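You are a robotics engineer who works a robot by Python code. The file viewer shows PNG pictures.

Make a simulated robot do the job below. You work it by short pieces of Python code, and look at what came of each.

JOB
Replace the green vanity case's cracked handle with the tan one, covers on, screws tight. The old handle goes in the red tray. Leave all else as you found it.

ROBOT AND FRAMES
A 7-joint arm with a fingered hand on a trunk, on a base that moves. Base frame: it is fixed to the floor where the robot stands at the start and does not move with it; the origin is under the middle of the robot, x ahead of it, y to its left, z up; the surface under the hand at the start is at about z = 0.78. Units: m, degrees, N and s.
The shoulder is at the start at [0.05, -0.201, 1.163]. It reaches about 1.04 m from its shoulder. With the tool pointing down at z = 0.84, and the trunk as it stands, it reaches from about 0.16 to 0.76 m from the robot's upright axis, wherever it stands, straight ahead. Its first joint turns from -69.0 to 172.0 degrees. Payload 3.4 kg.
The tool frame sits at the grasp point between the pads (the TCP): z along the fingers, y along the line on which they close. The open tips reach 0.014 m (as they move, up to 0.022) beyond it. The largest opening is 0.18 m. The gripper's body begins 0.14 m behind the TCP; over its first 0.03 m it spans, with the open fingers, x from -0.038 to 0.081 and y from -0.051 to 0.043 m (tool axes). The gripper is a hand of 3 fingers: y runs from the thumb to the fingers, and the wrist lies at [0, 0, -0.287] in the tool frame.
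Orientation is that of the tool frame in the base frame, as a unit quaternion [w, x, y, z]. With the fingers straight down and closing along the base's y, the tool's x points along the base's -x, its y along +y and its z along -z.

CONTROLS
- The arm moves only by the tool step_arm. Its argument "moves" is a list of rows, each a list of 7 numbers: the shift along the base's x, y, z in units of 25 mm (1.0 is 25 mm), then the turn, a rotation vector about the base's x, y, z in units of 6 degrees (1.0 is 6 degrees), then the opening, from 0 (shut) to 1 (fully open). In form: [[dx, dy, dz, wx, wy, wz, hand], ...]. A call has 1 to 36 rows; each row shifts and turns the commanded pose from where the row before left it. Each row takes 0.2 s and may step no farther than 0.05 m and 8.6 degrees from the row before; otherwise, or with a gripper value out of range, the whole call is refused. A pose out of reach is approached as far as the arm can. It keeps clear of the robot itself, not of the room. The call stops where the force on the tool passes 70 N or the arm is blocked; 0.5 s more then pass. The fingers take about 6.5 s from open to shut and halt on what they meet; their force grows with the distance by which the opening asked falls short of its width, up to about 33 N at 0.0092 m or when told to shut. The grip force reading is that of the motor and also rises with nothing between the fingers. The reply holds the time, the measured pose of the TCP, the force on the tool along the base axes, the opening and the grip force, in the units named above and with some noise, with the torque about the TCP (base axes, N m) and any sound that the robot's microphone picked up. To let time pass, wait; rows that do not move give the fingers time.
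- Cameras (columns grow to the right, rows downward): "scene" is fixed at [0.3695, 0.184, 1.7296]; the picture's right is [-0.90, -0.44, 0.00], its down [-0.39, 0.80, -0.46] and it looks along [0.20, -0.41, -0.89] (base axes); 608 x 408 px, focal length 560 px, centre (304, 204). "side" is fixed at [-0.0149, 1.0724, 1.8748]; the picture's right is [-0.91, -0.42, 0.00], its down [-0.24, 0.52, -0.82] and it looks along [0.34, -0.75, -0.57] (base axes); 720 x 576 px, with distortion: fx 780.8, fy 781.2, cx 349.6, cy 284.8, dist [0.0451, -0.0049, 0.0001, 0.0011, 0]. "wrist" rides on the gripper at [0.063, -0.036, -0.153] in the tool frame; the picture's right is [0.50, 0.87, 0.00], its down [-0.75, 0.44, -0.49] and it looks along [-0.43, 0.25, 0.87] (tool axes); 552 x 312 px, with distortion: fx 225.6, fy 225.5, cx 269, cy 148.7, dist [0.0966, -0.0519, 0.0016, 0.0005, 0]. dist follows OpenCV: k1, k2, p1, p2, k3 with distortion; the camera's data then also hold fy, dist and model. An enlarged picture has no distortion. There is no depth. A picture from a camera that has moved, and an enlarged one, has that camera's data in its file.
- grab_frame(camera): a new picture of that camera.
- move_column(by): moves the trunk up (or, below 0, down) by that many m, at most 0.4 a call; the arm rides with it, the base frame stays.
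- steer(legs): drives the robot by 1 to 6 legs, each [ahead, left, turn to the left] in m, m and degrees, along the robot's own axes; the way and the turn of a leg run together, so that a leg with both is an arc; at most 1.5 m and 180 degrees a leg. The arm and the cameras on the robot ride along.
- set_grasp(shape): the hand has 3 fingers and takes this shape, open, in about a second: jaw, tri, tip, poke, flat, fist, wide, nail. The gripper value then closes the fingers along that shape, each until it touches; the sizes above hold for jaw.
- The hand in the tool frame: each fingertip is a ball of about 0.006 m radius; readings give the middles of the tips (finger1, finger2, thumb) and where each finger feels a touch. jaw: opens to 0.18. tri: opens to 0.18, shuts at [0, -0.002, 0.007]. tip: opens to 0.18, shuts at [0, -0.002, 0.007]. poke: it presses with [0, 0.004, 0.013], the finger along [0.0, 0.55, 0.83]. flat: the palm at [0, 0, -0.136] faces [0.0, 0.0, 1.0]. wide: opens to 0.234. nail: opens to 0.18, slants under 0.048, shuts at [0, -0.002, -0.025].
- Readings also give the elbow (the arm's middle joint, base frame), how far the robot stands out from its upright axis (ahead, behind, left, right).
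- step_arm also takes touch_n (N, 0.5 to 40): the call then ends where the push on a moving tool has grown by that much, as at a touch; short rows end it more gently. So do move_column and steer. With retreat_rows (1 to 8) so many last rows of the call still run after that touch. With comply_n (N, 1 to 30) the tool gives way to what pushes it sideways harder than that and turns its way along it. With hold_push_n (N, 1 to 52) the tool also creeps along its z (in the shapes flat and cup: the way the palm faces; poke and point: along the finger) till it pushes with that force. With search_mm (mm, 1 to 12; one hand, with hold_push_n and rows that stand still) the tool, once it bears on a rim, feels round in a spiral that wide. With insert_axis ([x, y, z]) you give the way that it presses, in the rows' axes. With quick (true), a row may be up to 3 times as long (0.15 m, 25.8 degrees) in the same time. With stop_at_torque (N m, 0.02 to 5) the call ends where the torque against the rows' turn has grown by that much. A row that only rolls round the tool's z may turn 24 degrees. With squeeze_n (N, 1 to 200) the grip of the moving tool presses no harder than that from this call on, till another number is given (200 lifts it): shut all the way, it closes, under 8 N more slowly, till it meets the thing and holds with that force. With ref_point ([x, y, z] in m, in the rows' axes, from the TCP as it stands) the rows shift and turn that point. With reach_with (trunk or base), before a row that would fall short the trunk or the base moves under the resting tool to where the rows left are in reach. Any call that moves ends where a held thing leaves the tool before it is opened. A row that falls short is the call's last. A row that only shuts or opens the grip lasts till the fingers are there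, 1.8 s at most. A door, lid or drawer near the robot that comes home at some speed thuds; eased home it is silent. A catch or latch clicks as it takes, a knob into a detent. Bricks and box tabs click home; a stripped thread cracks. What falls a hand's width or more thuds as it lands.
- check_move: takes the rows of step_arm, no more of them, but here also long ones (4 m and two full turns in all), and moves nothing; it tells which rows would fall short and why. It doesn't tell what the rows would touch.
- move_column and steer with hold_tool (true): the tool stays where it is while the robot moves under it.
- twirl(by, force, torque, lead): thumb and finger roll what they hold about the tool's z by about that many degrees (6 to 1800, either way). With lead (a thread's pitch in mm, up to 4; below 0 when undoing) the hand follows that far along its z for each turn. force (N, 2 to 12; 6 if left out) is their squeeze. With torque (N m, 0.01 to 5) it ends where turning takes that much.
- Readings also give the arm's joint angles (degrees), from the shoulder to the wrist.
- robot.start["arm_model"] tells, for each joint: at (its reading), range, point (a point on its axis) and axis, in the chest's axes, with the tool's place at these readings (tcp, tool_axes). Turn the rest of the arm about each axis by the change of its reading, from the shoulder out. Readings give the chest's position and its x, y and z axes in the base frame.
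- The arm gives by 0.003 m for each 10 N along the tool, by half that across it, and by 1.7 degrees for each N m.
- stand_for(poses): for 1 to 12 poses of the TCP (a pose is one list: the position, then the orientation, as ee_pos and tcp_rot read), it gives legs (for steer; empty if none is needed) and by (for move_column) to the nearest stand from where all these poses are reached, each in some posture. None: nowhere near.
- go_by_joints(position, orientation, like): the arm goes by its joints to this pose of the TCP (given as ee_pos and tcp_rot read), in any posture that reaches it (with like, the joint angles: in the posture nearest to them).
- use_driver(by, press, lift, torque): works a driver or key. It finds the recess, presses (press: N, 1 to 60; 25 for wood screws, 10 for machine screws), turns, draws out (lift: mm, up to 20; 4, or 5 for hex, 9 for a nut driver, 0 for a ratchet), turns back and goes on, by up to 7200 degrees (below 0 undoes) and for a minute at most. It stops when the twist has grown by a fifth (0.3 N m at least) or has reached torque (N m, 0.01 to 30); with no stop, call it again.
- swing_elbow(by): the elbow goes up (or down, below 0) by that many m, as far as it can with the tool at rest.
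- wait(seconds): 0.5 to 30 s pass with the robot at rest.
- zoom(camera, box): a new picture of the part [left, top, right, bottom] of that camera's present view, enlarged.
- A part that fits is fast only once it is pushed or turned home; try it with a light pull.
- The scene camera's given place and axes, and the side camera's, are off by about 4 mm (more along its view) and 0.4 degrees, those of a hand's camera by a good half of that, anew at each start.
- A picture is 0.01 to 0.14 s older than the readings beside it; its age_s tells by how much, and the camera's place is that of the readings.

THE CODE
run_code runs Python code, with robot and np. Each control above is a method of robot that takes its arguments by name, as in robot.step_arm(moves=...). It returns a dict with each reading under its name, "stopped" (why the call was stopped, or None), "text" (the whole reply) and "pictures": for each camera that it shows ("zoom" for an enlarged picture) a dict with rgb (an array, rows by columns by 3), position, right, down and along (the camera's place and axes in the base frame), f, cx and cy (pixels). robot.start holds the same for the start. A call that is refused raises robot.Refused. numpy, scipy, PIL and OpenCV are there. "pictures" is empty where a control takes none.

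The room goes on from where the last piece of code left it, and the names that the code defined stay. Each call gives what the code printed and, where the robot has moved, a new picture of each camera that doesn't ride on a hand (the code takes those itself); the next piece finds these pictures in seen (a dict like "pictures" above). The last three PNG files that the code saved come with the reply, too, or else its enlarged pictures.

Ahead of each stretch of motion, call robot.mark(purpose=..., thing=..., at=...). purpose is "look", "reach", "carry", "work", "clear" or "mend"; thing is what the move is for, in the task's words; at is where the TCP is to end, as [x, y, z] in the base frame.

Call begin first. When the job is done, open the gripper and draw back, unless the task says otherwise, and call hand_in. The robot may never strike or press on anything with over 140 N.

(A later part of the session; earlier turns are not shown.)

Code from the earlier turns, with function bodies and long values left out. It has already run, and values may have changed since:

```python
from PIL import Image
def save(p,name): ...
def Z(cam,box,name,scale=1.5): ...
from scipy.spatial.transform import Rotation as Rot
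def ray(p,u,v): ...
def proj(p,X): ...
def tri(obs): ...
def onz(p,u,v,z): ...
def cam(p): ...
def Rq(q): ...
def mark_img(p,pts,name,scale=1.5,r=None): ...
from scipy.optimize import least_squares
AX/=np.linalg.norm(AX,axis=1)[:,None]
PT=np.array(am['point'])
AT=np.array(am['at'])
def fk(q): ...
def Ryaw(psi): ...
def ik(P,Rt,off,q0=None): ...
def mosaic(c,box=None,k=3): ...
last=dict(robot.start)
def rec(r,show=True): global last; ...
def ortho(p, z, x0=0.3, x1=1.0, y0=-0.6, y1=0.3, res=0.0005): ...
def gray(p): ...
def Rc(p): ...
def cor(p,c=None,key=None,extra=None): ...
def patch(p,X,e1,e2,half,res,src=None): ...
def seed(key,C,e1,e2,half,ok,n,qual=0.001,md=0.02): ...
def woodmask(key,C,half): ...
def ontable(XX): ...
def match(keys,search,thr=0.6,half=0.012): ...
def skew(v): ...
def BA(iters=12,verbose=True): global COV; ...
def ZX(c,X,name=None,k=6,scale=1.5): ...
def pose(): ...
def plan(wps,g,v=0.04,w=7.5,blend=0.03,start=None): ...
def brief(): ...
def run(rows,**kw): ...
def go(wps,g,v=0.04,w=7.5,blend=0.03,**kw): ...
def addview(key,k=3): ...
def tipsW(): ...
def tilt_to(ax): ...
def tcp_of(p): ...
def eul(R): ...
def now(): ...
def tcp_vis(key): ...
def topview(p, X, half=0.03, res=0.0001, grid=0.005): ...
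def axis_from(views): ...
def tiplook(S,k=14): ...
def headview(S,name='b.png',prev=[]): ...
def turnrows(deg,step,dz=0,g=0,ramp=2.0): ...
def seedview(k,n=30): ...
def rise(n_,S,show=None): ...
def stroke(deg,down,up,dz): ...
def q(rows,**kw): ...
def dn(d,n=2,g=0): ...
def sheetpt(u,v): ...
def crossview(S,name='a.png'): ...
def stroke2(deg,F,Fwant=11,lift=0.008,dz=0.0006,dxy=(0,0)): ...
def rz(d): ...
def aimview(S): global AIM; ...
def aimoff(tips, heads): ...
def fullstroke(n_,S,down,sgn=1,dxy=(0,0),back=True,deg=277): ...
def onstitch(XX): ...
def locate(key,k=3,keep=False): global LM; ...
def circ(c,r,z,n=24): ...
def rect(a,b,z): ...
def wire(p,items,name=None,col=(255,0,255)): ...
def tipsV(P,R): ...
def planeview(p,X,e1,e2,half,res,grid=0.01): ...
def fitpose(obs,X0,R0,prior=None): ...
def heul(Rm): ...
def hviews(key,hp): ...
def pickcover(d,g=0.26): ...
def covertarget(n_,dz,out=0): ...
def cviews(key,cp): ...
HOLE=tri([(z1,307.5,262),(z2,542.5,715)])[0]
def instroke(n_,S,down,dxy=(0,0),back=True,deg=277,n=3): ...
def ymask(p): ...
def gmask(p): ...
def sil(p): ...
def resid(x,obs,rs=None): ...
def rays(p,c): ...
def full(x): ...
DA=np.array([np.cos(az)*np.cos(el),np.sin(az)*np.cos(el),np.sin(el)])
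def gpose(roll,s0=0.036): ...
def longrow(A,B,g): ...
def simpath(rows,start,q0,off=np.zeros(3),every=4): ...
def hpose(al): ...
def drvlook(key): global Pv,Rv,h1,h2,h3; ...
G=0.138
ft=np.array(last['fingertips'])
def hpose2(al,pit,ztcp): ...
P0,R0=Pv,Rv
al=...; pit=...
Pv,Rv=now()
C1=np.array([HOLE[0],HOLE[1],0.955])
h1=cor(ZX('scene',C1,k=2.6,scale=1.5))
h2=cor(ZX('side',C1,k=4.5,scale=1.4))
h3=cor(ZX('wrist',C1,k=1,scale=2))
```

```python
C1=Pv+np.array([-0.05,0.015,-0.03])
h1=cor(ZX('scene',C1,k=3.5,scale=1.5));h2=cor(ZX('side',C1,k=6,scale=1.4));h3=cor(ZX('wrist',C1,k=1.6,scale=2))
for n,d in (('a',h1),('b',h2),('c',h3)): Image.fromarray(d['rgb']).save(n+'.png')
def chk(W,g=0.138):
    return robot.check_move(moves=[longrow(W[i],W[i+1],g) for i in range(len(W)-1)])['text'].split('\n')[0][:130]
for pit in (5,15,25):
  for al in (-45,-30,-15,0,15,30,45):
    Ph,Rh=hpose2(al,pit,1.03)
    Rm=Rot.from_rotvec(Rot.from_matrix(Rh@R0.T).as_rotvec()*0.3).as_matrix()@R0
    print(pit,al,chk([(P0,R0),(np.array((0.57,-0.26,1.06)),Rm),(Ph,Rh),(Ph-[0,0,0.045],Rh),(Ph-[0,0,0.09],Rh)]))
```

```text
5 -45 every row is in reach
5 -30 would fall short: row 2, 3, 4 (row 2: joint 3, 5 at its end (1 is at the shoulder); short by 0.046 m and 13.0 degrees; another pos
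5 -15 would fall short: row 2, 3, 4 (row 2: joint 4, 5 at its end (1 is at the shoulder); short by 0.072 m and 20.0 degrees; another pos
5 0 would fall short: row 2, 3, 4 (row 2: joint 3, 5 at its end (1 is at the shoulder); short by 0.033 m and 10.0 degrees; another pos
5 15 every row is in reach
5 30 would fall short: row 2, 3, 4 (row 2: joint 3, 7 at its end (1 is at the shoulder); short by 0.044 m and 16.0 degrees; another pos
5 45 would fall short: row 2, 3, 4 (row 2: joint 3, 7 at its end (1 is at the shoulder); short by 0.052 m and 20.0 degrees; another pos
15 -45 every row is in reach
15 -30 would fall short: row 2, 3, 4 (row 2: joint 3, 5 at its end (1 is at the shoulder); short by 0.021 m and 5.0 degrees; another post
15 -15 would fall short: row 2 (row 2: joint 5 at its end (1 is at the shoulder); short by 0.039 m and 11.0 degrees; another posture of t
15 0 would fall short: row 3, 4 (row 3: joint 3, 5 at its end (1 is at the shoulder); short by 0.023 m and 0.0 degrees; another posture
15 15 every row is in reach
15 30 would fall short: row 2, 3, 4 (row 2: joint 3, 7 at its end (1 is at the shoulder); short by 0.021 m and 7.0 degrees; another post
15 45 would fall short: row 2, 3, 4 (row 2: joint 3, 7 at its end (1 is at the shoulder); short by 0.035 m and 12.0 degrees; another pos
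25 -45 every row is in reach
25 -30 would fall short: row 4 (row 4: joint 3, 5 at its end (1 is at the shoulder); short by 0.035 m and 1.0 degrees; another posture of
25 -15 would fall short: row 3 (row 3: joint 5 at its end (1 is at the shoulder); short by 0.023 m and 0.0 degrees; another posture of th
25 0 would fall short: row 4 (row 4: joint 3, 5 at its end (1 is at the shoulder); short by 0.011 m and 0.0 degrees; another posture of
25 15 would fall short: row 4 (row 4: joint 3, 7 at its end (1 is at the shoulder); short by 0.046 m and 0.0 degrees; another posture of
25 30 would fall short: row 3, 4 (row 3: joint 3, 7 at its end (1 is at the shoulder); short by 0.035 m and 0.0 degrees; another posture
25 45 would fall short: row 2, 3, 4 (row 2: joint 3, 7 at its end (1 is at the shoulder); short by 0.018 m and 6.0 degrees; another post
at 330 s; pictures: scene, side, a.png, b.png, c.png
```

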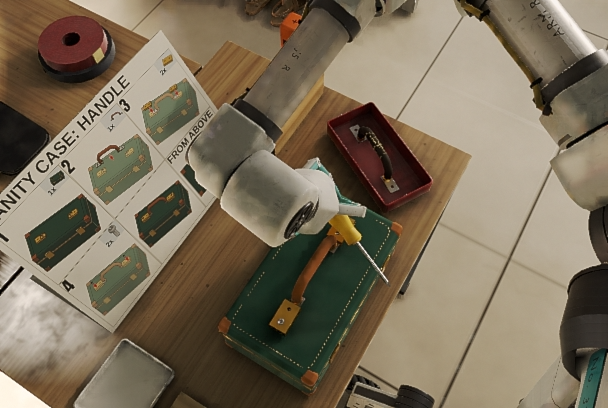

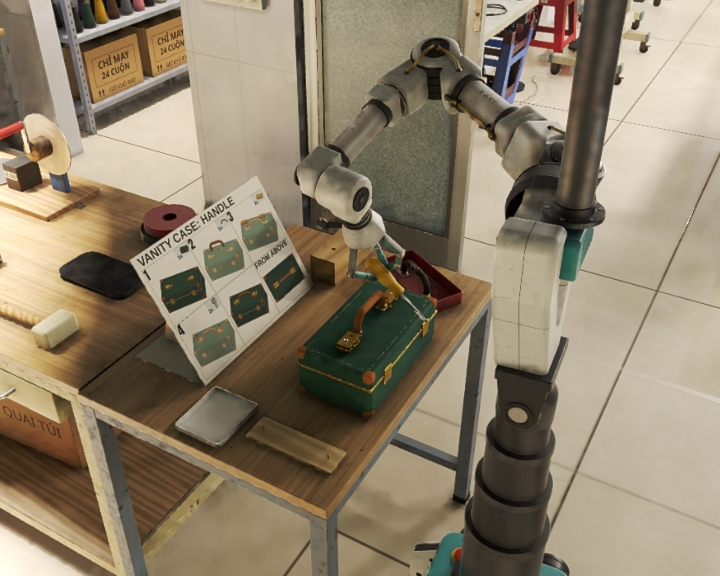

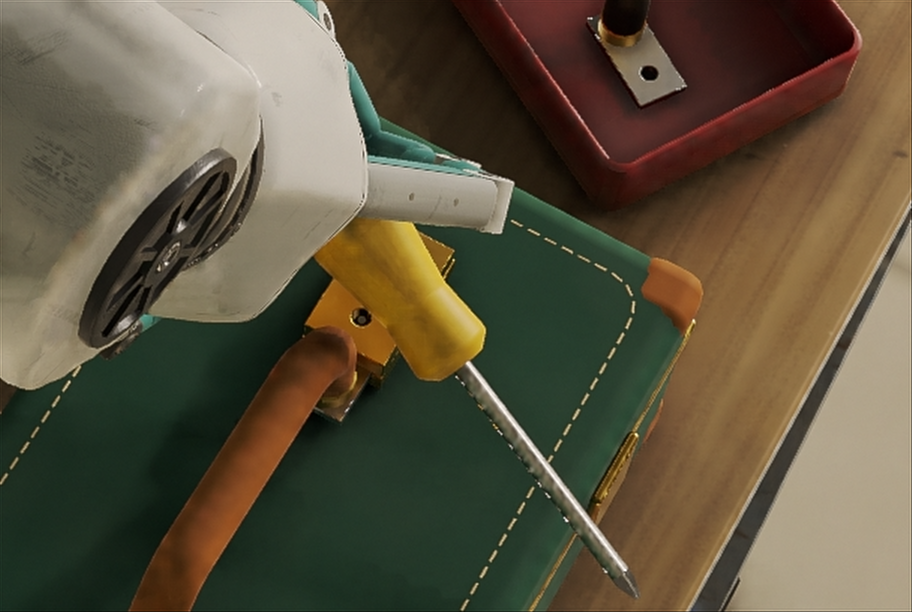

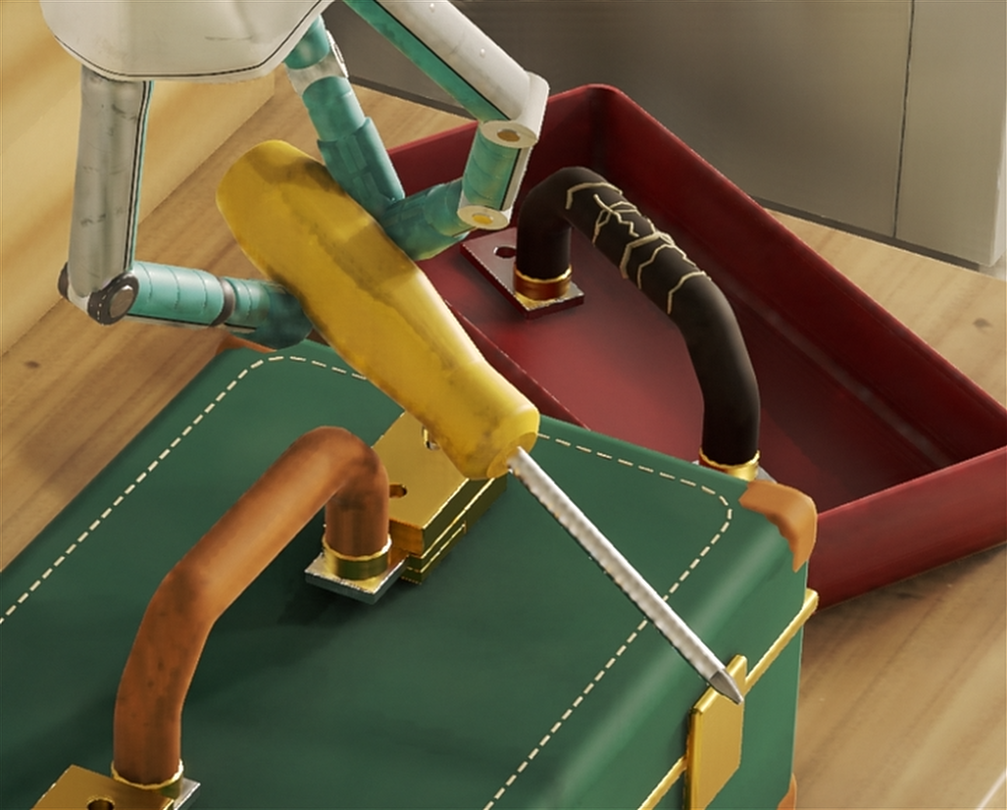

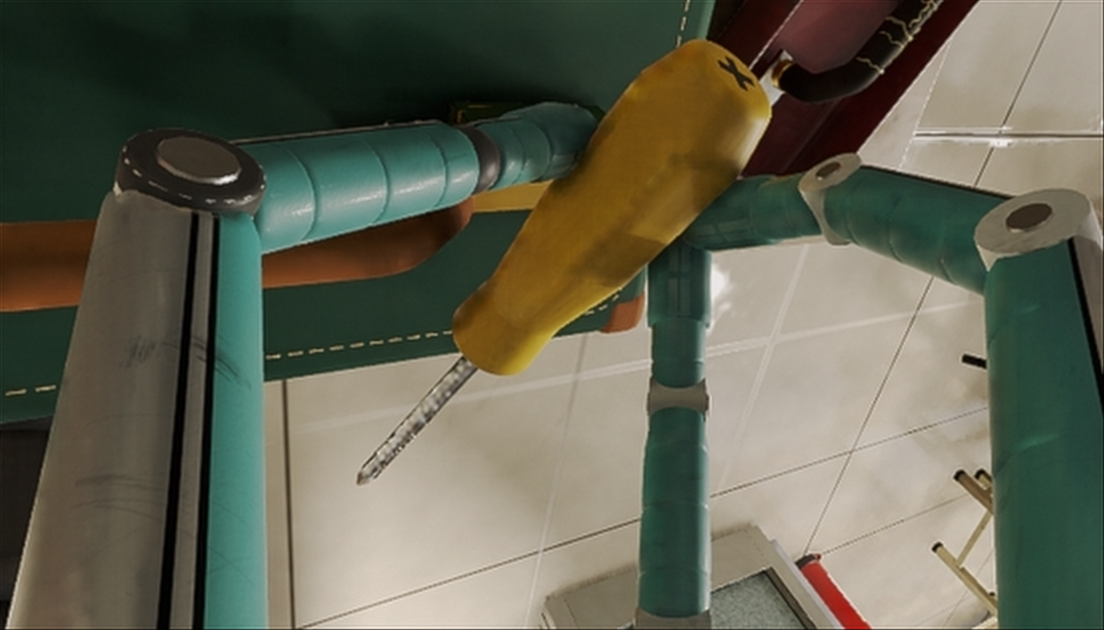

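```python
def drvfit(tips,juncs):
    T_,e1=tri(tips);J_,e2=tri(juncs);a=T_-J_;L=np.linalg.norm(a);a/=L;P,R=now()
    print('tip',T_,e1.round(4),'L',round(L,4),e2.round(4),'axis',a,'in hand',R.T@(T_-P),R.T@a);return R.T@(T_-P),R.T@a
th_,ah_=drvfit([(h1,637,597),(h2,743,702),(h3,358,485)],[(h1,463,366),(h2,513,456)])
# butt centre from the wrist picture
o,d=ray(h3,736,73);Tw=Pv+Rv@th_;b=d@(o-Tw);t=-b-np.sqrt(b*b-((o-Tw)@(o-Tw)-0.19**2));Bw=o+t*d;print(Rv.T@(Tw-Bw)/0.19,Rv.T@(Bw-Pv))
ah_=Rv.T@(Tw-Bw)/0.19
def hpose3(al,ztip):
    e3=-ah_;e1=np.array([0,0,1.])-e3*e3[2];e1/=np.linalg.norm(e1);Mt=np.c_[e1,np.cross(e3,e1),e3]
    R=rz(al)@Mt.T;return np.array([HOLE[0],HOLE[1],ztip])-R@th_,R
CH=np.array(last['chest position']);CA=np.array(last['chest axes']).T;qn=np.array(last['joint angles'])
def jframes(qq):
    R=np.eye(3);t=np.zeros(3);out=[]
    for i in range(7):
        out.append((CH+CA@(R@PT[i]+t),CA@R@AX[i]))
        Ri=Rot.from_rotvec(AX[i]*np.radians(qq[i]-AT[i])).as_matrix();t=t+R@(PT[i]-Ri@PT[i]);R=R@Ri
    return out
print([(p.round(3),a_.round(2)) for p,a_ in jframes(qn)[4:]])
for al in (-50,-60,-70,-80):
    Ph,Rh=hpose3(al,0.875);Pe,_=hpose3(al,0.785)
    Rm=Rot.from_rotvec(Rot.from_matrix(Rh@R0.T).as_rotvec()*0.3).as_matrix()@R0
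    W=[(P0,R0),(np.array((0.57,-0.255,1.06)),Rm),(Ph,Rh),(Pe,Rh),(Pe-Rh[:,2]*0.04,Rh)]
    print(al,Pe,Rh[:,2],chk(W))
    qq=simpath(plan(W[1:4],G,start=W[0]),W[0],qn,every=100)
    print([(p.round(3),a_.round(2)) for p,a_ in jframes(qq)[4:]],Pe-0.287*Rh[:,2])
z=cor(ZX('side',Pv+[0,0.1,0.15],k=3,scale=1.4));J=jframes(qn)
mark_img(z,[J[5][0]+J[5][1]*s for s in np.arange(-0.14,0.141,0.02)]+[Pv-Rv[:,2]*s for s in (0,0.14,0.2,0.287)],'a.png',scale=1)
```

```text
tip [ 0.3776 -0.136   0.9075] [0.0005 0.0005 0.0002] L 0.0853 [0.0003 0.0003] axis [-0.8567  0.3745 -0.3547] in hand [-0.1536 -0.0322  0.0269] [-0.977  -0.1567  0.1446]
[-0.9785 -0.1554  0.1352] [ 0.0323 -0.0026  0.0013]
[(array([ 0.528, -0.28 ,  1.307]), array([ 0.23,  0.91, -0.35])), (array([ 0.518, -0.047,  1.217]), array([-0.97,  0.21, -0.08])), (array([ 0.516, -0.075,  1.17 ]), array([-0.04, -0.52, -0.85]))]
-50 [ 0.7084 -0.3947  0.944 ] [ 0.6369 -0.759  -0.1352] every row is in reach
   0 [ 110.   39. -117.  119.  -92.  101.    8.] 0.0 [ 0.47 -0.38  1.35]
   13 [  98.   39. -139.  111. -162.  109.   42.] 0.0 [ 0.48 -0.38  1.27]
[(array([ 0.525, -0.318,  1.19 ]), array([ 0.18,  0.7 , -0.69])), (array([ 0.525, -0.177,  0.983]), array([-0.65, -0.44, -0.62])), (array([ 0.561, -0.218,  0.975]), array([ 0.64, -0.76, -0.14]))] [ 0.5256 -0.1769  0.9828]
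-60 [ 0.7084 -0.393   0.944 ] [ 0.4954 -0.8581 -0.1352] every row is in reach
   0 [ 110.   39. -117.  118.  -92.  101.    9.] 0.0 [ 0.47 -0.38  1.35]
   13 [  97.   33. -137.  102. -150.  111.   45.] 0.0 [ 0.5  -0.35  1.27]
[(array([ 0.556, -0.287,  1.19 ]), array([ 0.25,  0.67, -0.7 ])), (array([ 0.566, -0.147,  0.983]), array([-0.74, -0.34, -0.58])), (array([ 0.593, -0.194,  0.975]), array([ 0.5 , -0.86, -0.14]))] [ 0.5662 -0.1468  0.9828]
-70 [ 0.7087 -0.3914  0.944 ] [ 0.3389 -0.9311 -0.1352] every row is in reach
   0 [ 110.   39. -117.  118.  -91.  102.    9.] 0.0 [ 0.47 -0.38  1.35]
   13 [  96.   27. -137.   92. -139.  112.   46.] 0.0 [ 0.51 -0.32  1.27]
[(array([ 0.582, -0.261,  1.19 ]), array([ 0.34,  0.63, -0.7 ])), (array([ 0.611, -0.124,  0.983]), array([-0.79, -0.21, -0.57])), (array([ 0.63 , -0.175,  0.975]), array([ 0.34, -0.93, -0.14]))] [ 0.6115 -0.1242  0.9828]
-80 [ 0.7093 -0.3899  0.944 ] [ 0.1721 -0.9758 -0.1352] every row is in reach
   0 [ 110.   39. -117.  118.  -91.  102.    9.] 0.0 [ 0.47 -0.38  1.35]
   13 [  96.   22. -138.   81. -128.  111.   46.] 0.0 [ 0.53 -0.28  1.27]
[(array([ 0.606, -0.238,  1.191]), array([ 0.45,  0.55, -0.71])), (array([ 0.66 , -0.11 ,  0.983]), array([-0.82, -0.07, -0.57])), (array([ 0.669, -0.163,  0.975]), array([ 0.17, -0.98, -0.14]))] [ 0.6599 -0.1098  0.9828]
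at 330 s; pictures: scene, side, a.png
```

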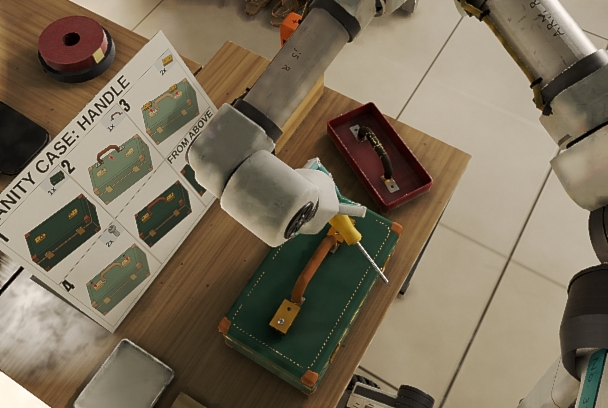

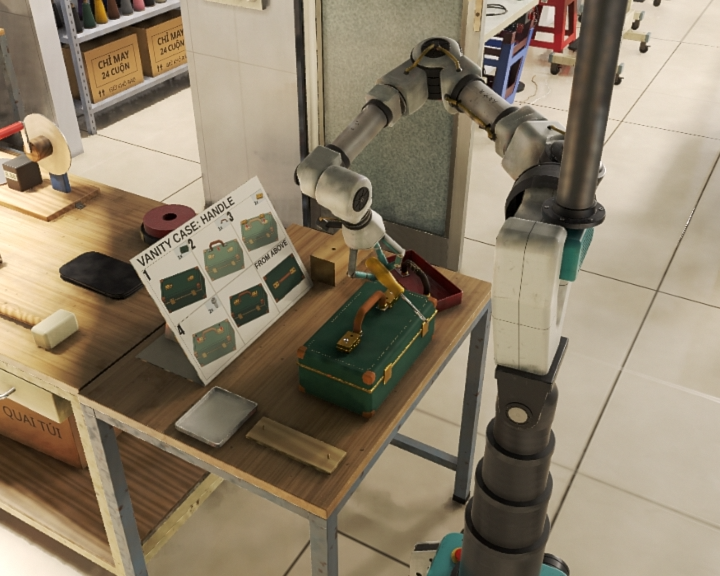

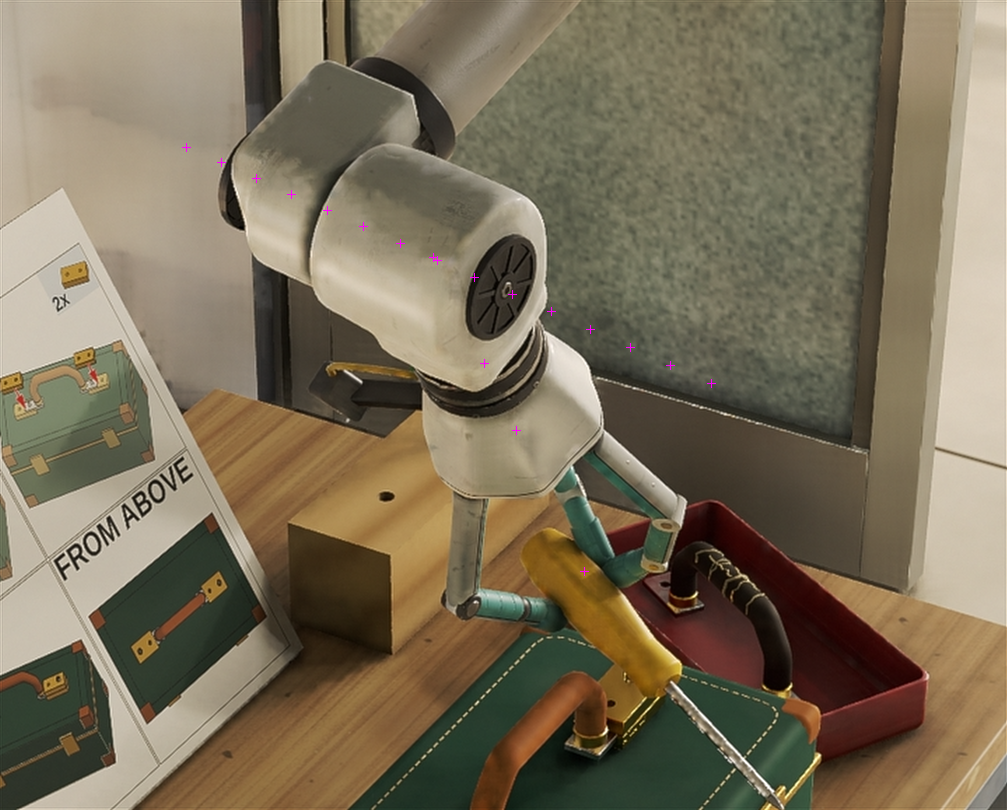

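```python
Ph,Rh=hpose3(-70,0.872)
Rm=Rot.from_rotvec(Rot.from_matrix(Rh@R0.T).as_rotvec()*0.3).as_matrix()@R0
rows=plan([((0.575,-0.255,1.05),Rm),(Ph,Rh)],G,v=0.026,w=6.5,blend=0.05,start=(P0,R0))
def trace(rows,start):
    P,R=start;out=[]
    for rw in rows:
        P=P+np.array(rw[:3])*0.025;R=Rot.from_rotvec(np.radians(np.array(rw[3:6])*6)).as_matrix()@R;out.append((P,R))
    return out
tp=np.array([P+R@th_ for P,R in trace(rows,(P0,R0))]);print(tp.round(3))
t=robot.check_move(moves=rows)['text'];print(t[:100])
if t.startswith('every'):
    robot.mark(purpose="mend",thing="yellow screwdriver back to its block",at=[float(x) for x in Ph-[0,0,0.087]])
    q(rows);print(last['fingertips'],last['gripper_force'],last.get('touch'),last['joint angles'])
def blocklook(zc=0.955):
    global h1,h2,h3,Pv,Rv
    Pv,Rv=now();C1=np.array([HOLE[0],HOLE[1],zc])
    h1=cor(ZX('scene',C1,k=3.2,scale=1.5));h2=cor(ZX('side',C1,k=5,scale=1.4));h3=cor(ZX('wrist',C1,k=1.2,scale=2))
    for n,d in (('a',h1),('b',h2),('c',h3)): Image.fromarray(d['rgb']).save(n+'.png')
blocklook()
```

```text
[[ 0.385 -0.141  0.91 ]
 [ 0.401 -0.151  0.914]
 [ 0.421 -0.165  0.921]
 [ 0.443 -0.18   0.927]
 [ 0.468 -0.197  0.93 ]
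 [ 0.495 -0.217  0.925]
 [ 0.524 -0.238  0.916]
 [ 0.555 -0.262  0.904]
 [ 0.586 -0.286  0.894]
 [ 0.617 -0.311  0.886]
 [ 0.649 -0.337  0.88 ]
 [ 0.681 -0.363  0.875]
 [ 0.706 -0.384  0.873]
 [ 0.718 -0.394  0.872]]
every row is in reach
fingertips at the last pose, as now bent (base frame): [[0.699, -0.396, 1.032]
333.3 [ 0.7061 -0.3911  1.0314] [101.79 -19.71 -81.59] F [0.9, -0.6, -0.8] T [-0.03, 0.02, 0.03] gap 0.0321 []
[[0.0007, 0.0088, 0.0001], [-0.0077, 0.0077, 0.0046], [-0.0007, -0.0261, 0.0063]] 26.0 [[-0.0001, 0.0055, 0.0048], [-0.0074, 0.0039, 0.0069], [-0.0002, -0.023, 0.0065]] [108.8, 28.8, -139.2, 100.6, -133.5, 113.4, 43.4]
at 333 s; pictures: scene, side, a.png, b.png, c.png
```

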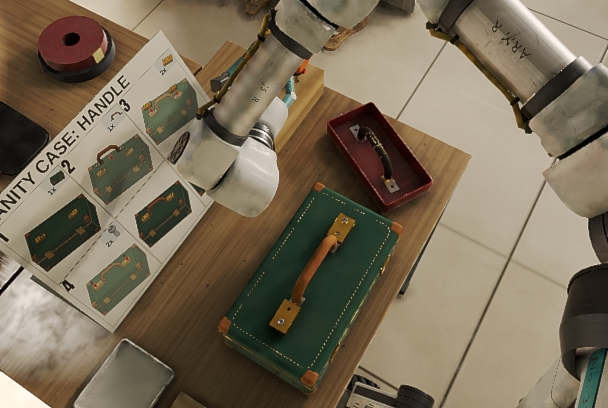

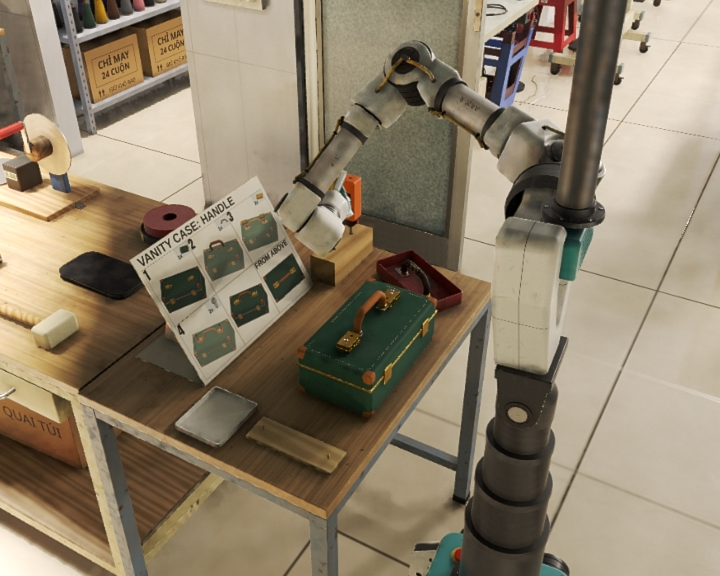

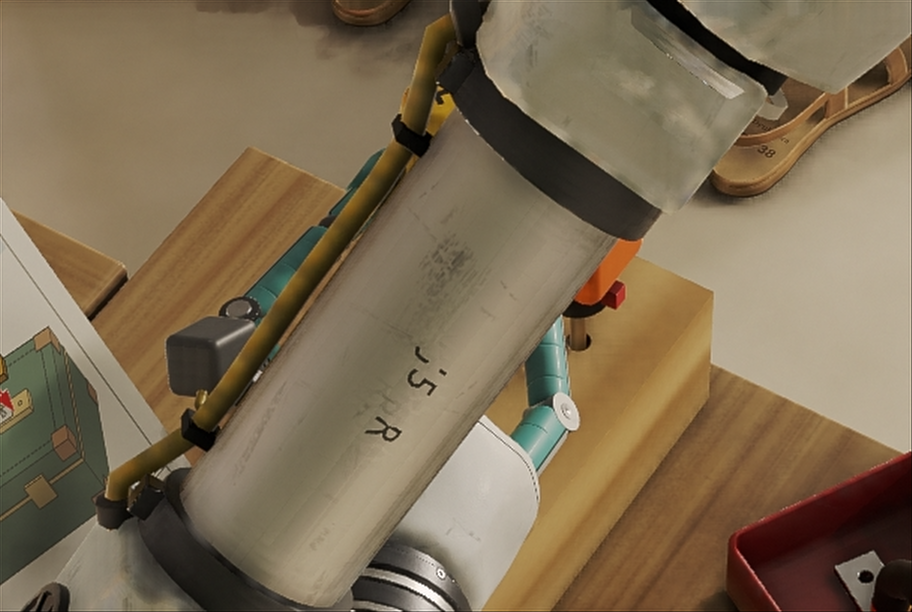

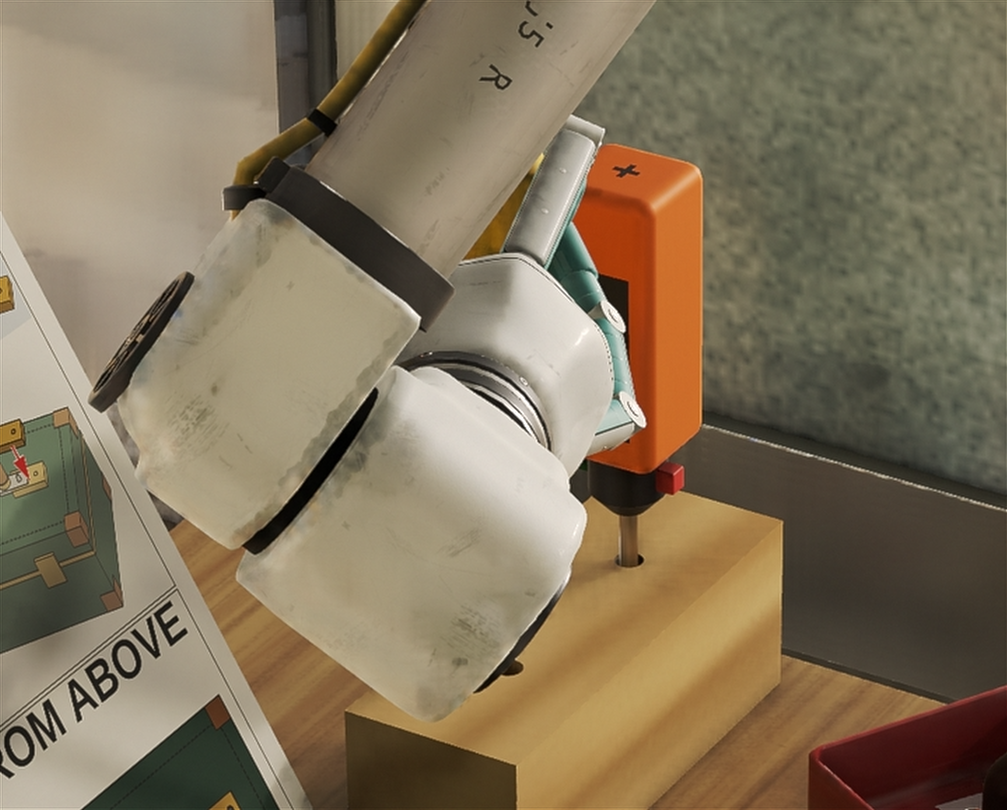

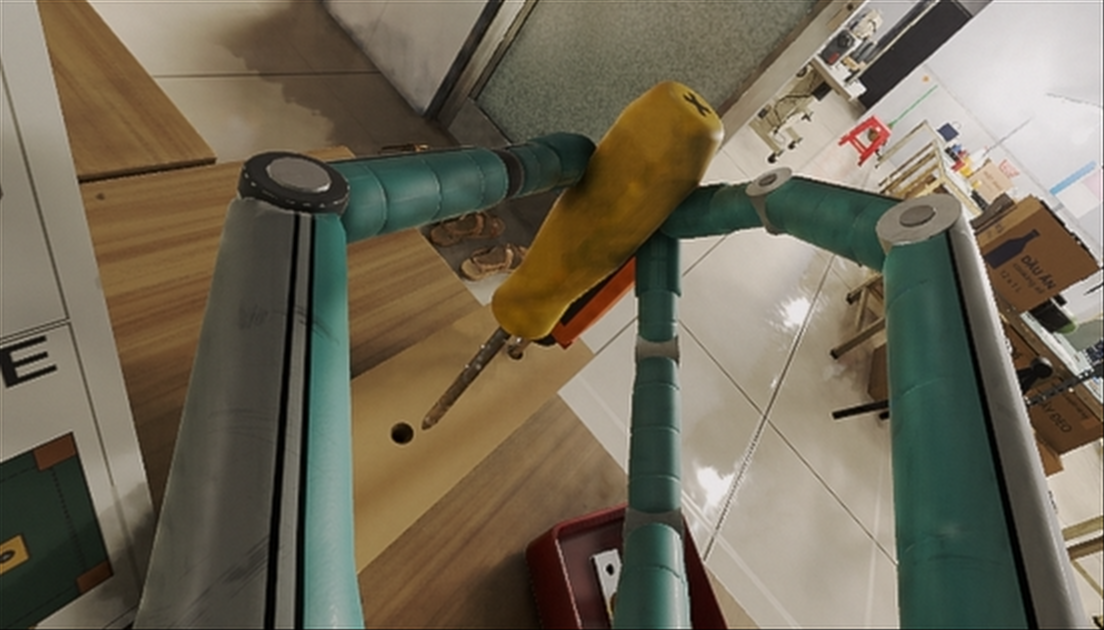

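```python
w1=cor(ZX('wrist',HOLE+[-0.005,0,0.012],k=6,scale=2));w2=cor(ZX('wrist',Pv+Rv@np.array([-0.008,-0.008,0.006]),k=2.2,scale=2))
Image.fromarray(w1['rgb']).save('a.png');Image.fromarray(w2['rgb']).save('b.png')
print(proj(w1,HOLE),proj(w1,Pv+Rv@th_),proj(w2,Pv+Rv@(th_-0.19*ah_)))
```

```text
[457.2758 333.1523] [573.4729 244.2575] [701.8186 134.837 ]
at 333 s; pictures: a.png, b.png
```

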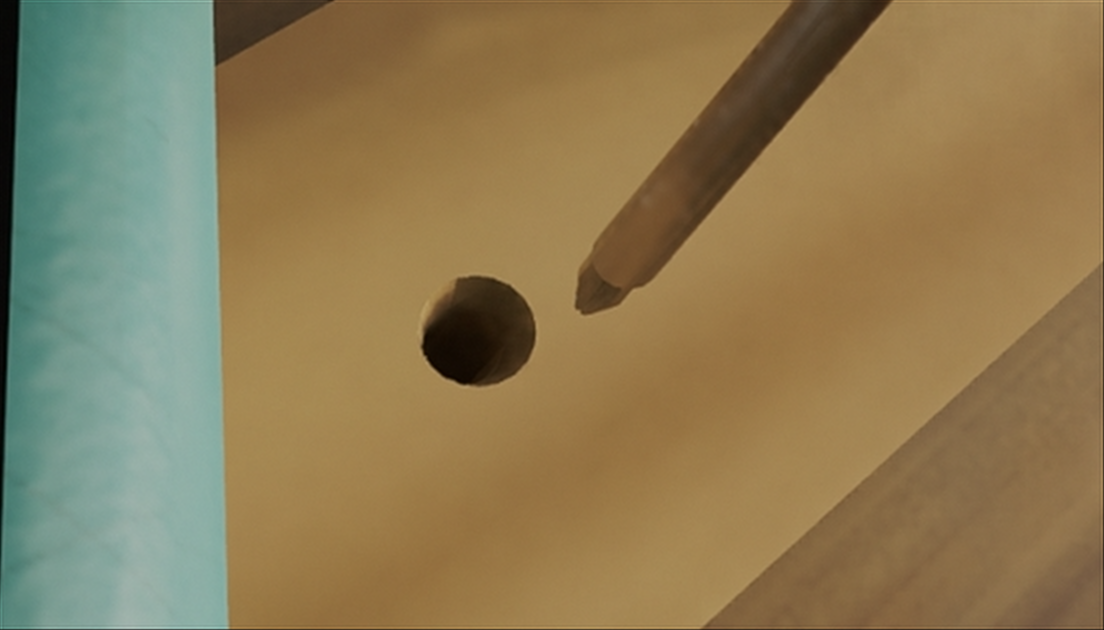

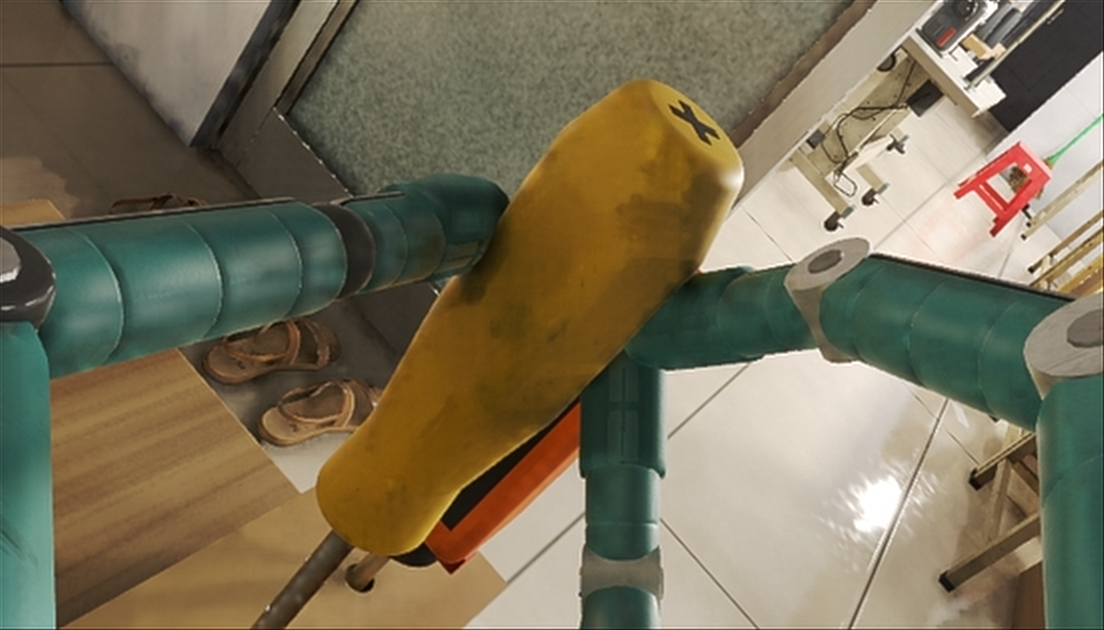

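```python
def inhand(tip,butt,th0,ah0):
    P,R=now();b0=th0-0.19*ah0;g0=b0+ah0*0.036
    def res(x):
        t,b=x[:3],x[3:];g=b+(t-b)*0.036/0.19
        return np.r_[(proj(tip[0],P+R@t)-tip[1:])/2,(proj(butt[0],P+R@b)-butt[1:])/1.5,(np.linalg.norm(t-b)-0.19)/0.0002,(g-g0)/0.0015]
    r=least_squares(res,np.r_[th0,b0],x_scale=0.001);t,b=r.x[:3],r.x[3:];a=(t-b)/np.linalg.norm(t-b);print('in hand',t,a,'res',r.fun.round(1));return t,a
th2,ah2=inhand((w1,581,311),(w2,694,121),th_,ah_)
Hs=onz(w1,477.5,331,HOLE[2]);print('hole seen',Hs,'tip',Pv+Rv@th2,'axis',Rv@ah2)
print([np.linalg.norm(onz(w1,u,v,HOLE[2])-Hs).round(4) for u,v in ((420,331),(535,331),(477,276),(477,386))])
try:
    Pv2,Rv2=locate('w44');w1b=cor(ZX('wrist',HOLE+[-0.005,0,0.012],k=6,scale=2),key='w44');print(onz(w1b,477.5,331,HOLE[2]),Pv2+Rv2@th2,Pv)
except Exception as e: print(e)
```

```text
in hand [-0.1544 -0.029   0.0212] [-0.9869 -0.1293  0.0962] res [ 0.   0.   0.   0.1  0.   0.4 -0.6  0.2]
hole seen [ 0.7167 -0.3955  0.8486] tip [ 0.7103 -0.3889  0.873 ] axis [-0.0382  0.0305 -0.9988]
[np.float64(0.0052), np.float64(0.0054), np.float64(0.0055), np.float64(0.0054)]
w44 n 1 med px 0.0 vis [ 0.7074 -0.39    1.0303] [101.75 -19.73 -81.56] corr [-2.   0.1 -0.4 -0.1 -0.7  0.3]
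[ 0.7181 -0.3937  0.8486] [ 0.7118 -0.3877  0.8719] [ 0.7061 -0.3911  1.0314]
at 333 s; pictures: 1522_zoom.png, 1523_zoom.png, 1525_zoom.png
```

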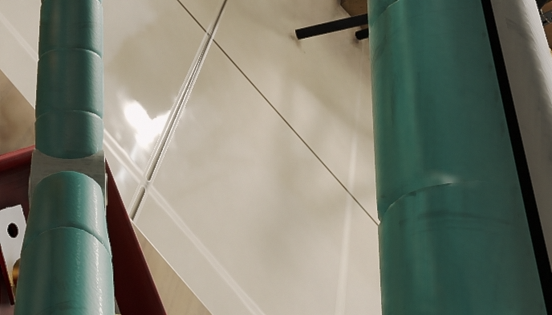

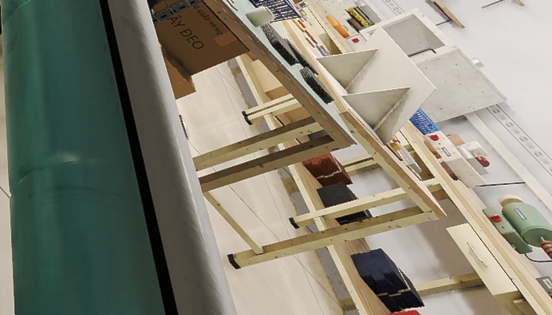

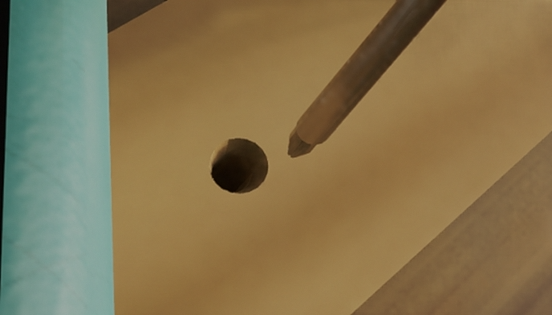

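```python
R1=tilt_to(-(Rv@ah2)).T@Rv;print(R1@ah2)
P1=np.array([Hs[0],Hs[1],0.8495])-R1@th2
print(chk([(Pv,Rv),(P1,R1),(P1-[0,0,0.03],R1),(P1-[0,0,0.066],R1)]))
rows=plan([(P1+[0,0,0.006],R1),(P1,None)],G,v=0.007,w=1.5,blend=0.004,start=(Pv,Rv))
q(rows);print(last['fingertips'],last['gripper_force'],last['joint angles'])
def holelook():
    global Pv,Rv,w1,w2
    Pv,Rv=now()
    w1=cor(ZX('wrist',HOLE+[0,0,0.005],k=6,scale=2));w2=cor(ZX('wrist',Pv+Rv@np.array([-0.008,-0.008,0.006]),k=2.2,scale=2))
    Image.fromarray(w1['rgb']).save('a.png');Image.fromarray(w2['rgb']).save('b.png')
    print('hole',proj(w1,Hs),'tip',proj(w1,Pv+Rv@th2),Pv+Rv@th2,'butt',proj(w2,Pv+Rv@(th2-0.19*ah2)))
holelook()
```

```text
[-0.  0. -1.]
every row is in reach
334.9 [ 0.7095 -0.3935  1.0082] [ 99.46 -19.96 -84.14] F [0.8, 1.0, -0.6] T [0.0, 0.02, 0.01] gap 0.0321 []
[[0.0011, 0.0079, 0.0023], [-0.0068, 0.0068, 0.0035], [-0.0007, -0.0261, 0.0063]] 26.5 [104.7, 27.2, -140.0, 97.8, -135.7, 114.2, 46.8]
hole [542.9893 339.8875] tip [530.0201 302.822 ] [ 0.7198 -0.3962  0.8501] butt [694.0495 121.1276]
at 335 s; pictures: scene, side, a.png, b.png
```

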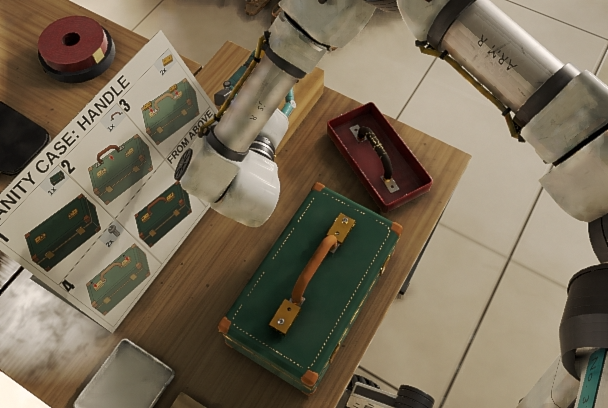

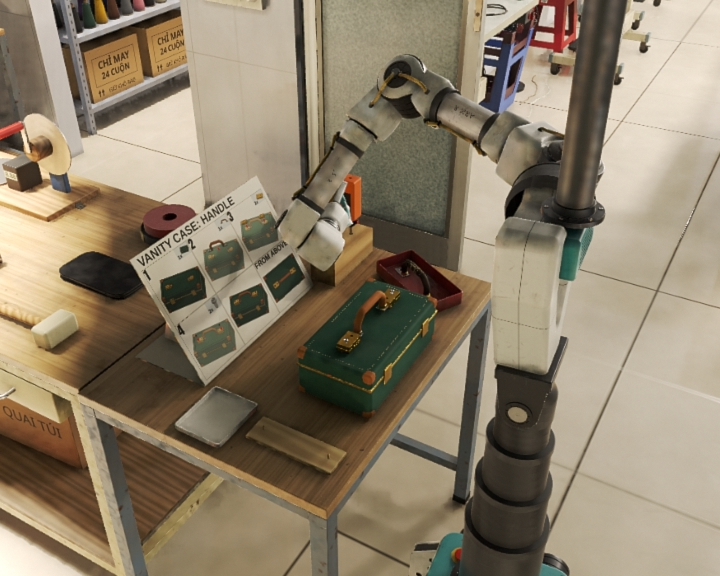

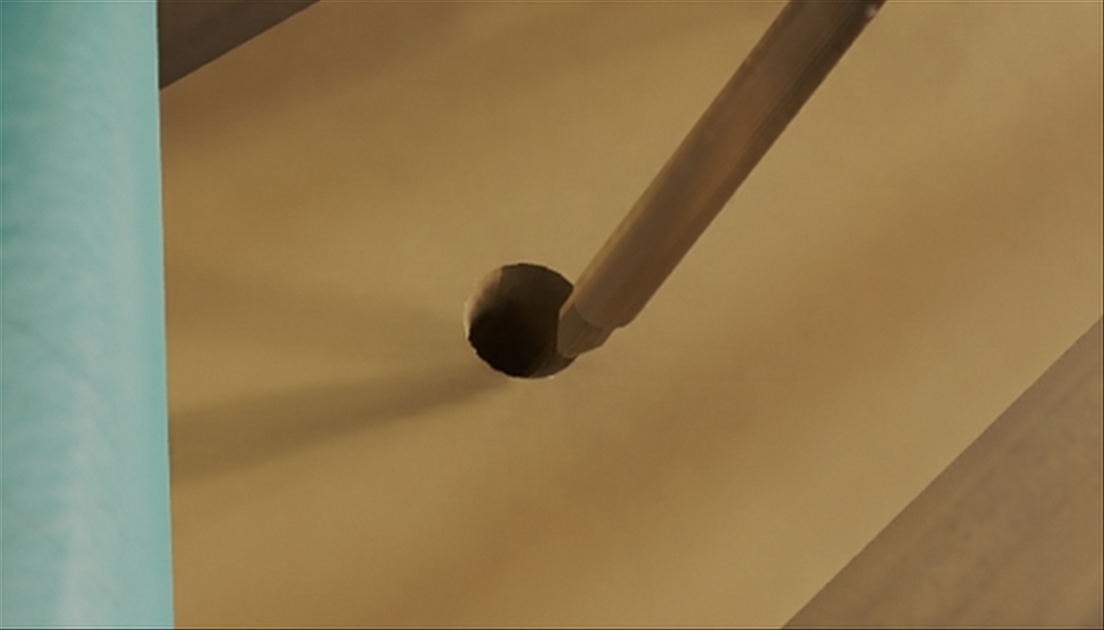

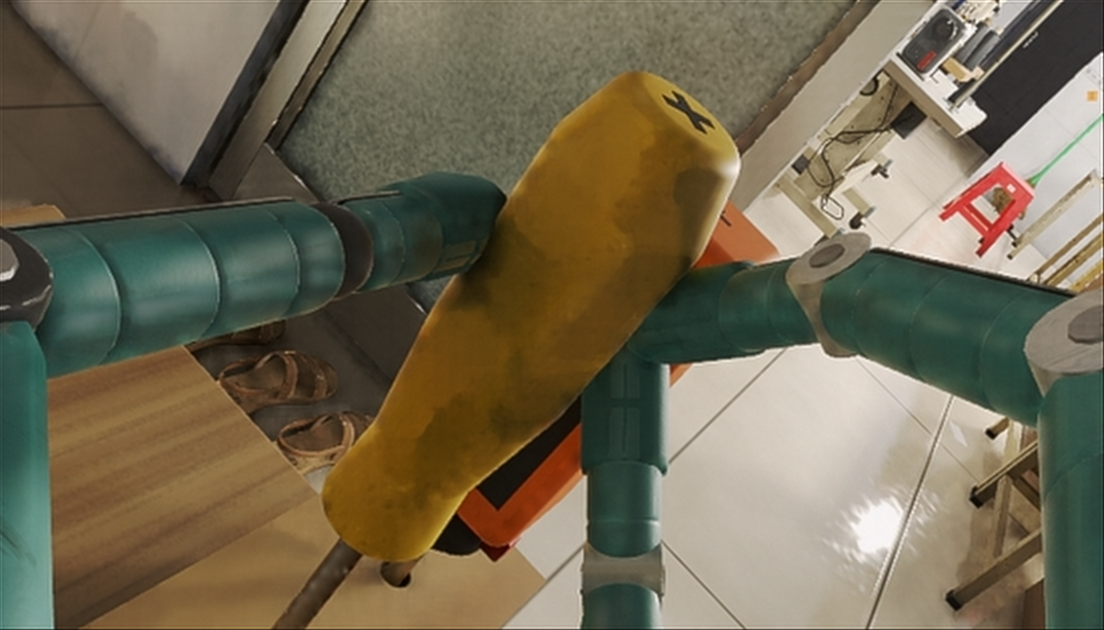

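```python
th2,ah2=inhand((w1,564,355),(w2,688,112),th2,ah2)
Hs=onz(w1,525,321,HOLE[2]);tipw=Pv+Rv@th2;print('hole seen',Hs,'tip',tipw,'axis',Rv@ah2)
R1=tilt_to(-(Rv@ah2)).T@Rv
P1=np.array([Hs[0],Hs[1],0.8495])-R1@th2
rows=plan([(P1,R1)],G,v=0.004,w=1.5,start=(Pv,Rv))+dn(0.016,4,G)
r=q(rows,touch_n=4);print(last['fingertips'],last['gripper_force'],last['joint angles'])
holelook()
```

```text
in hand [-0.1549 -0.0245  0.0178] [-0.9925 -0.0981  0.0733] res [ 0.   0.   0.   0.   0.   0.2 -0.2  0.1]
hole seen [ 0.7191 -0.3956  0.8486] tip [ 0.7143 -0.3946  0.8505] axis [-0.0374  0.0105 -0.9992]
336.5 [ 0.7079 -0.3927  1.0063] [ 97.24 -20.29 -85.43] F [0.2, 0.7, 0.4] T [0.01, -0.09, -0.02] gap 0.0327 ["stopped in row 6: the force on the tool changed by as much as was asked; the commanded pose now lies on the row's line, as far along as the tool got"]
[[0.0034, 0.0063, 0.002], [-0.0061, 0.0073, 0.0039], [0.0006, -0.0272, 0.0053]] 26.9 [103.6, 26.9, -140.1, 97.4, -136.8, 115.0, 49.1]
hole [526.3767 324.199 ] tip [529.0053 329.0075] [ 0.7185 -0.3952  0.8489] butt [687.9978 112.0598]
at 337 s; pictures: scene, side, a.png, b.png
```

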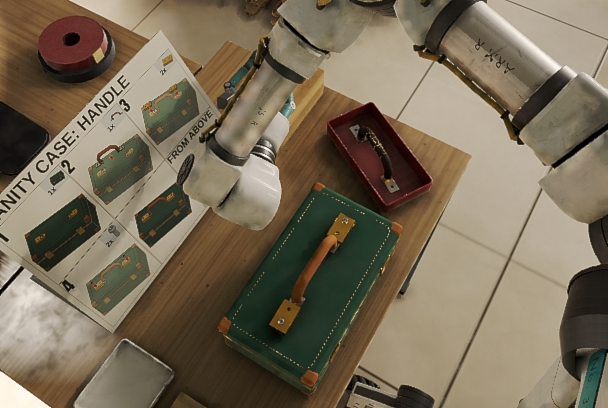

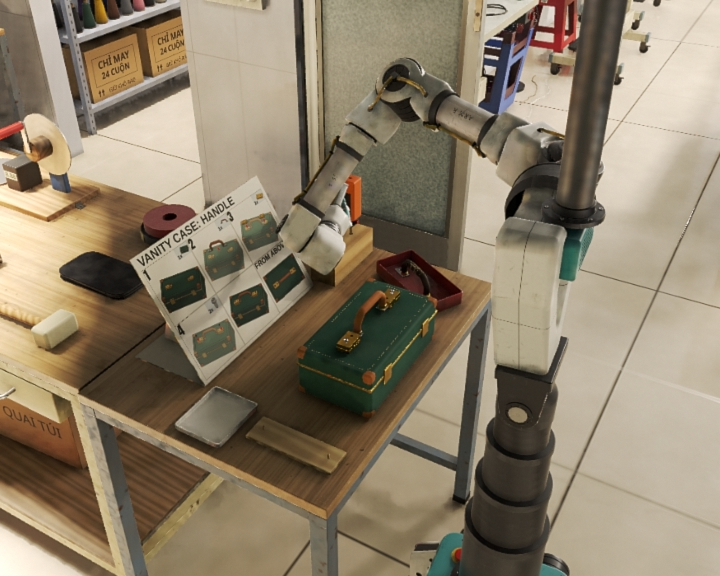

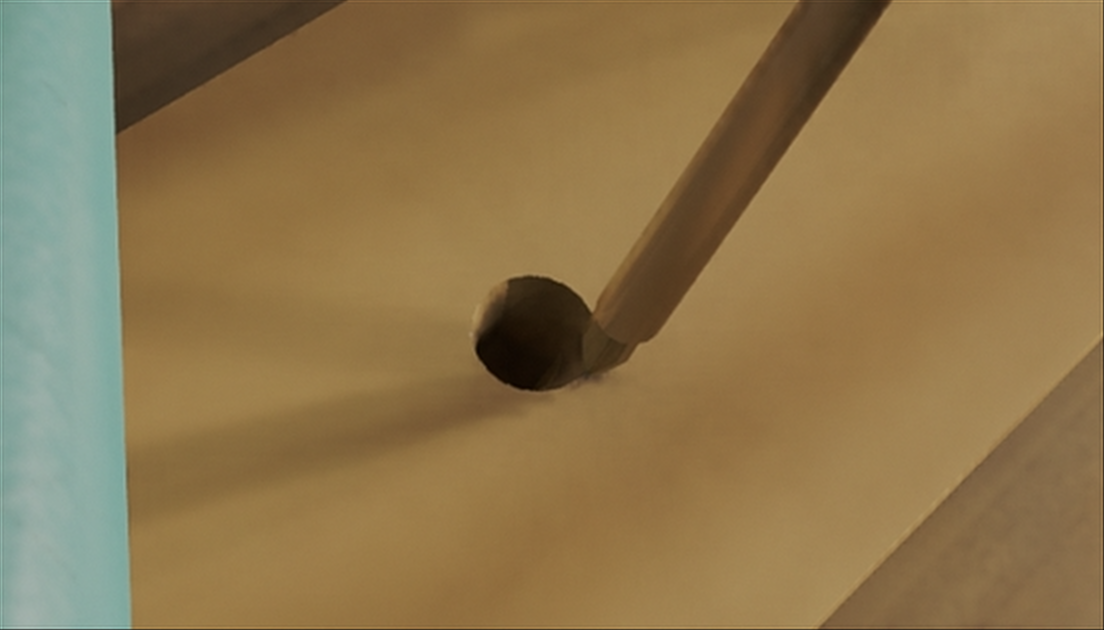

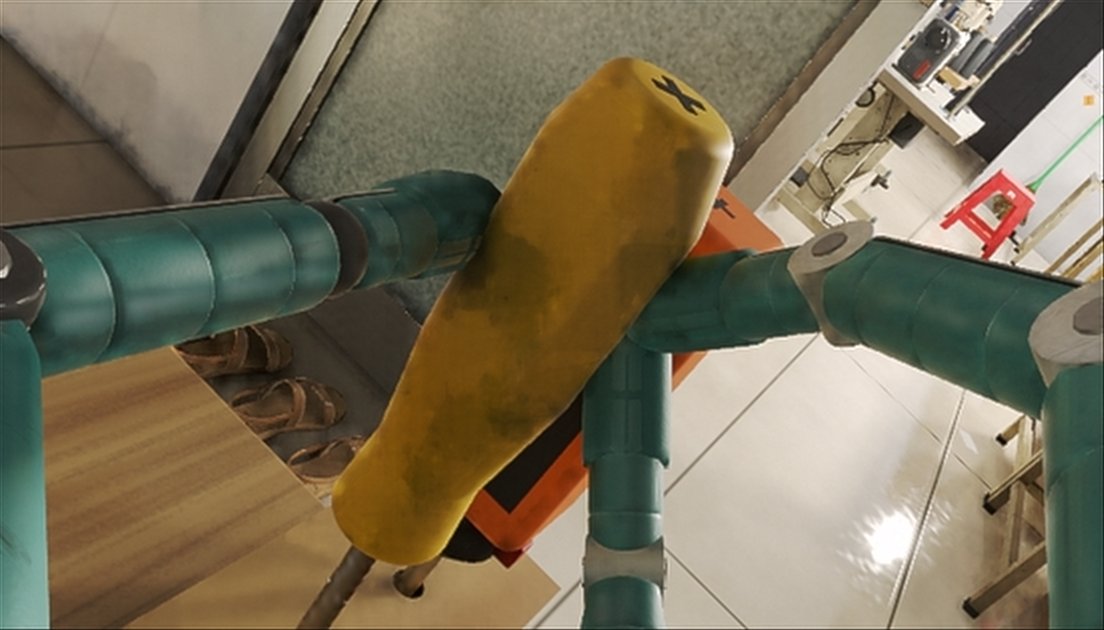

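```python
th2,ah2=inhand((w1,586,375),(w2,681,95),th2,ah2)
Hs=onz(w1,533,333,HOLE[2]);tipw=Pv+Rv@th2;print('hole seen',Hs,'tip',tipw,onz(w1,586,375,HOLE[2]),'axis',Rv@ah2)
d=(Hs-onz(w1,586,375,HOLE[2]))*0.6;print(d)
q([[0,0,0.0035/0.025,0,0,0,G],[d[0]/0.025,d[1]/0.025,0,0,0,0,G]]);print(last['fingertips'],last['gripper_force'],last['joint angles'])
holelook()
```

```text
in hand [-0.1543 -0.0184  0.015 ] [-0.9971 -0.0552  0.0527] res [ 0.   0.  -0.   0.1  0.   0.8 -0.4  0.2]
hole seen [ 0.7181 -0.3954  0.8486] tip [ 0.712  -0.3947  0.8503] [ 0.7121 -0.3959  0.8486] axis [-0.0482  0.0056 -0.9988]
[0.0036 0.0003 0.    ]
337.4 [ 0.7121 -0.3929  1.0088] [ 97.41 -20.18 -85.38] F [-0.7, -0.4, -1.1] T [0.0, 0.01, 0.03] gap 0.0326 []
[[0.0034, 0.0063, 0.002], [-0.0061, 0.0073, 0.0039], [0.0006, -0.0272, 0.0053]] 27.8 [103.9, 26.7, -140.0, 96.9, -136.6, 114.8, 48.3]
hole [533.4792 332.4072] tip [569.3605 330.4927] [ 0.7157 -0.395   0.8527] butt [680.952   95.2086]
at 337 s; pictures: scene, side, a.png, b.png
```

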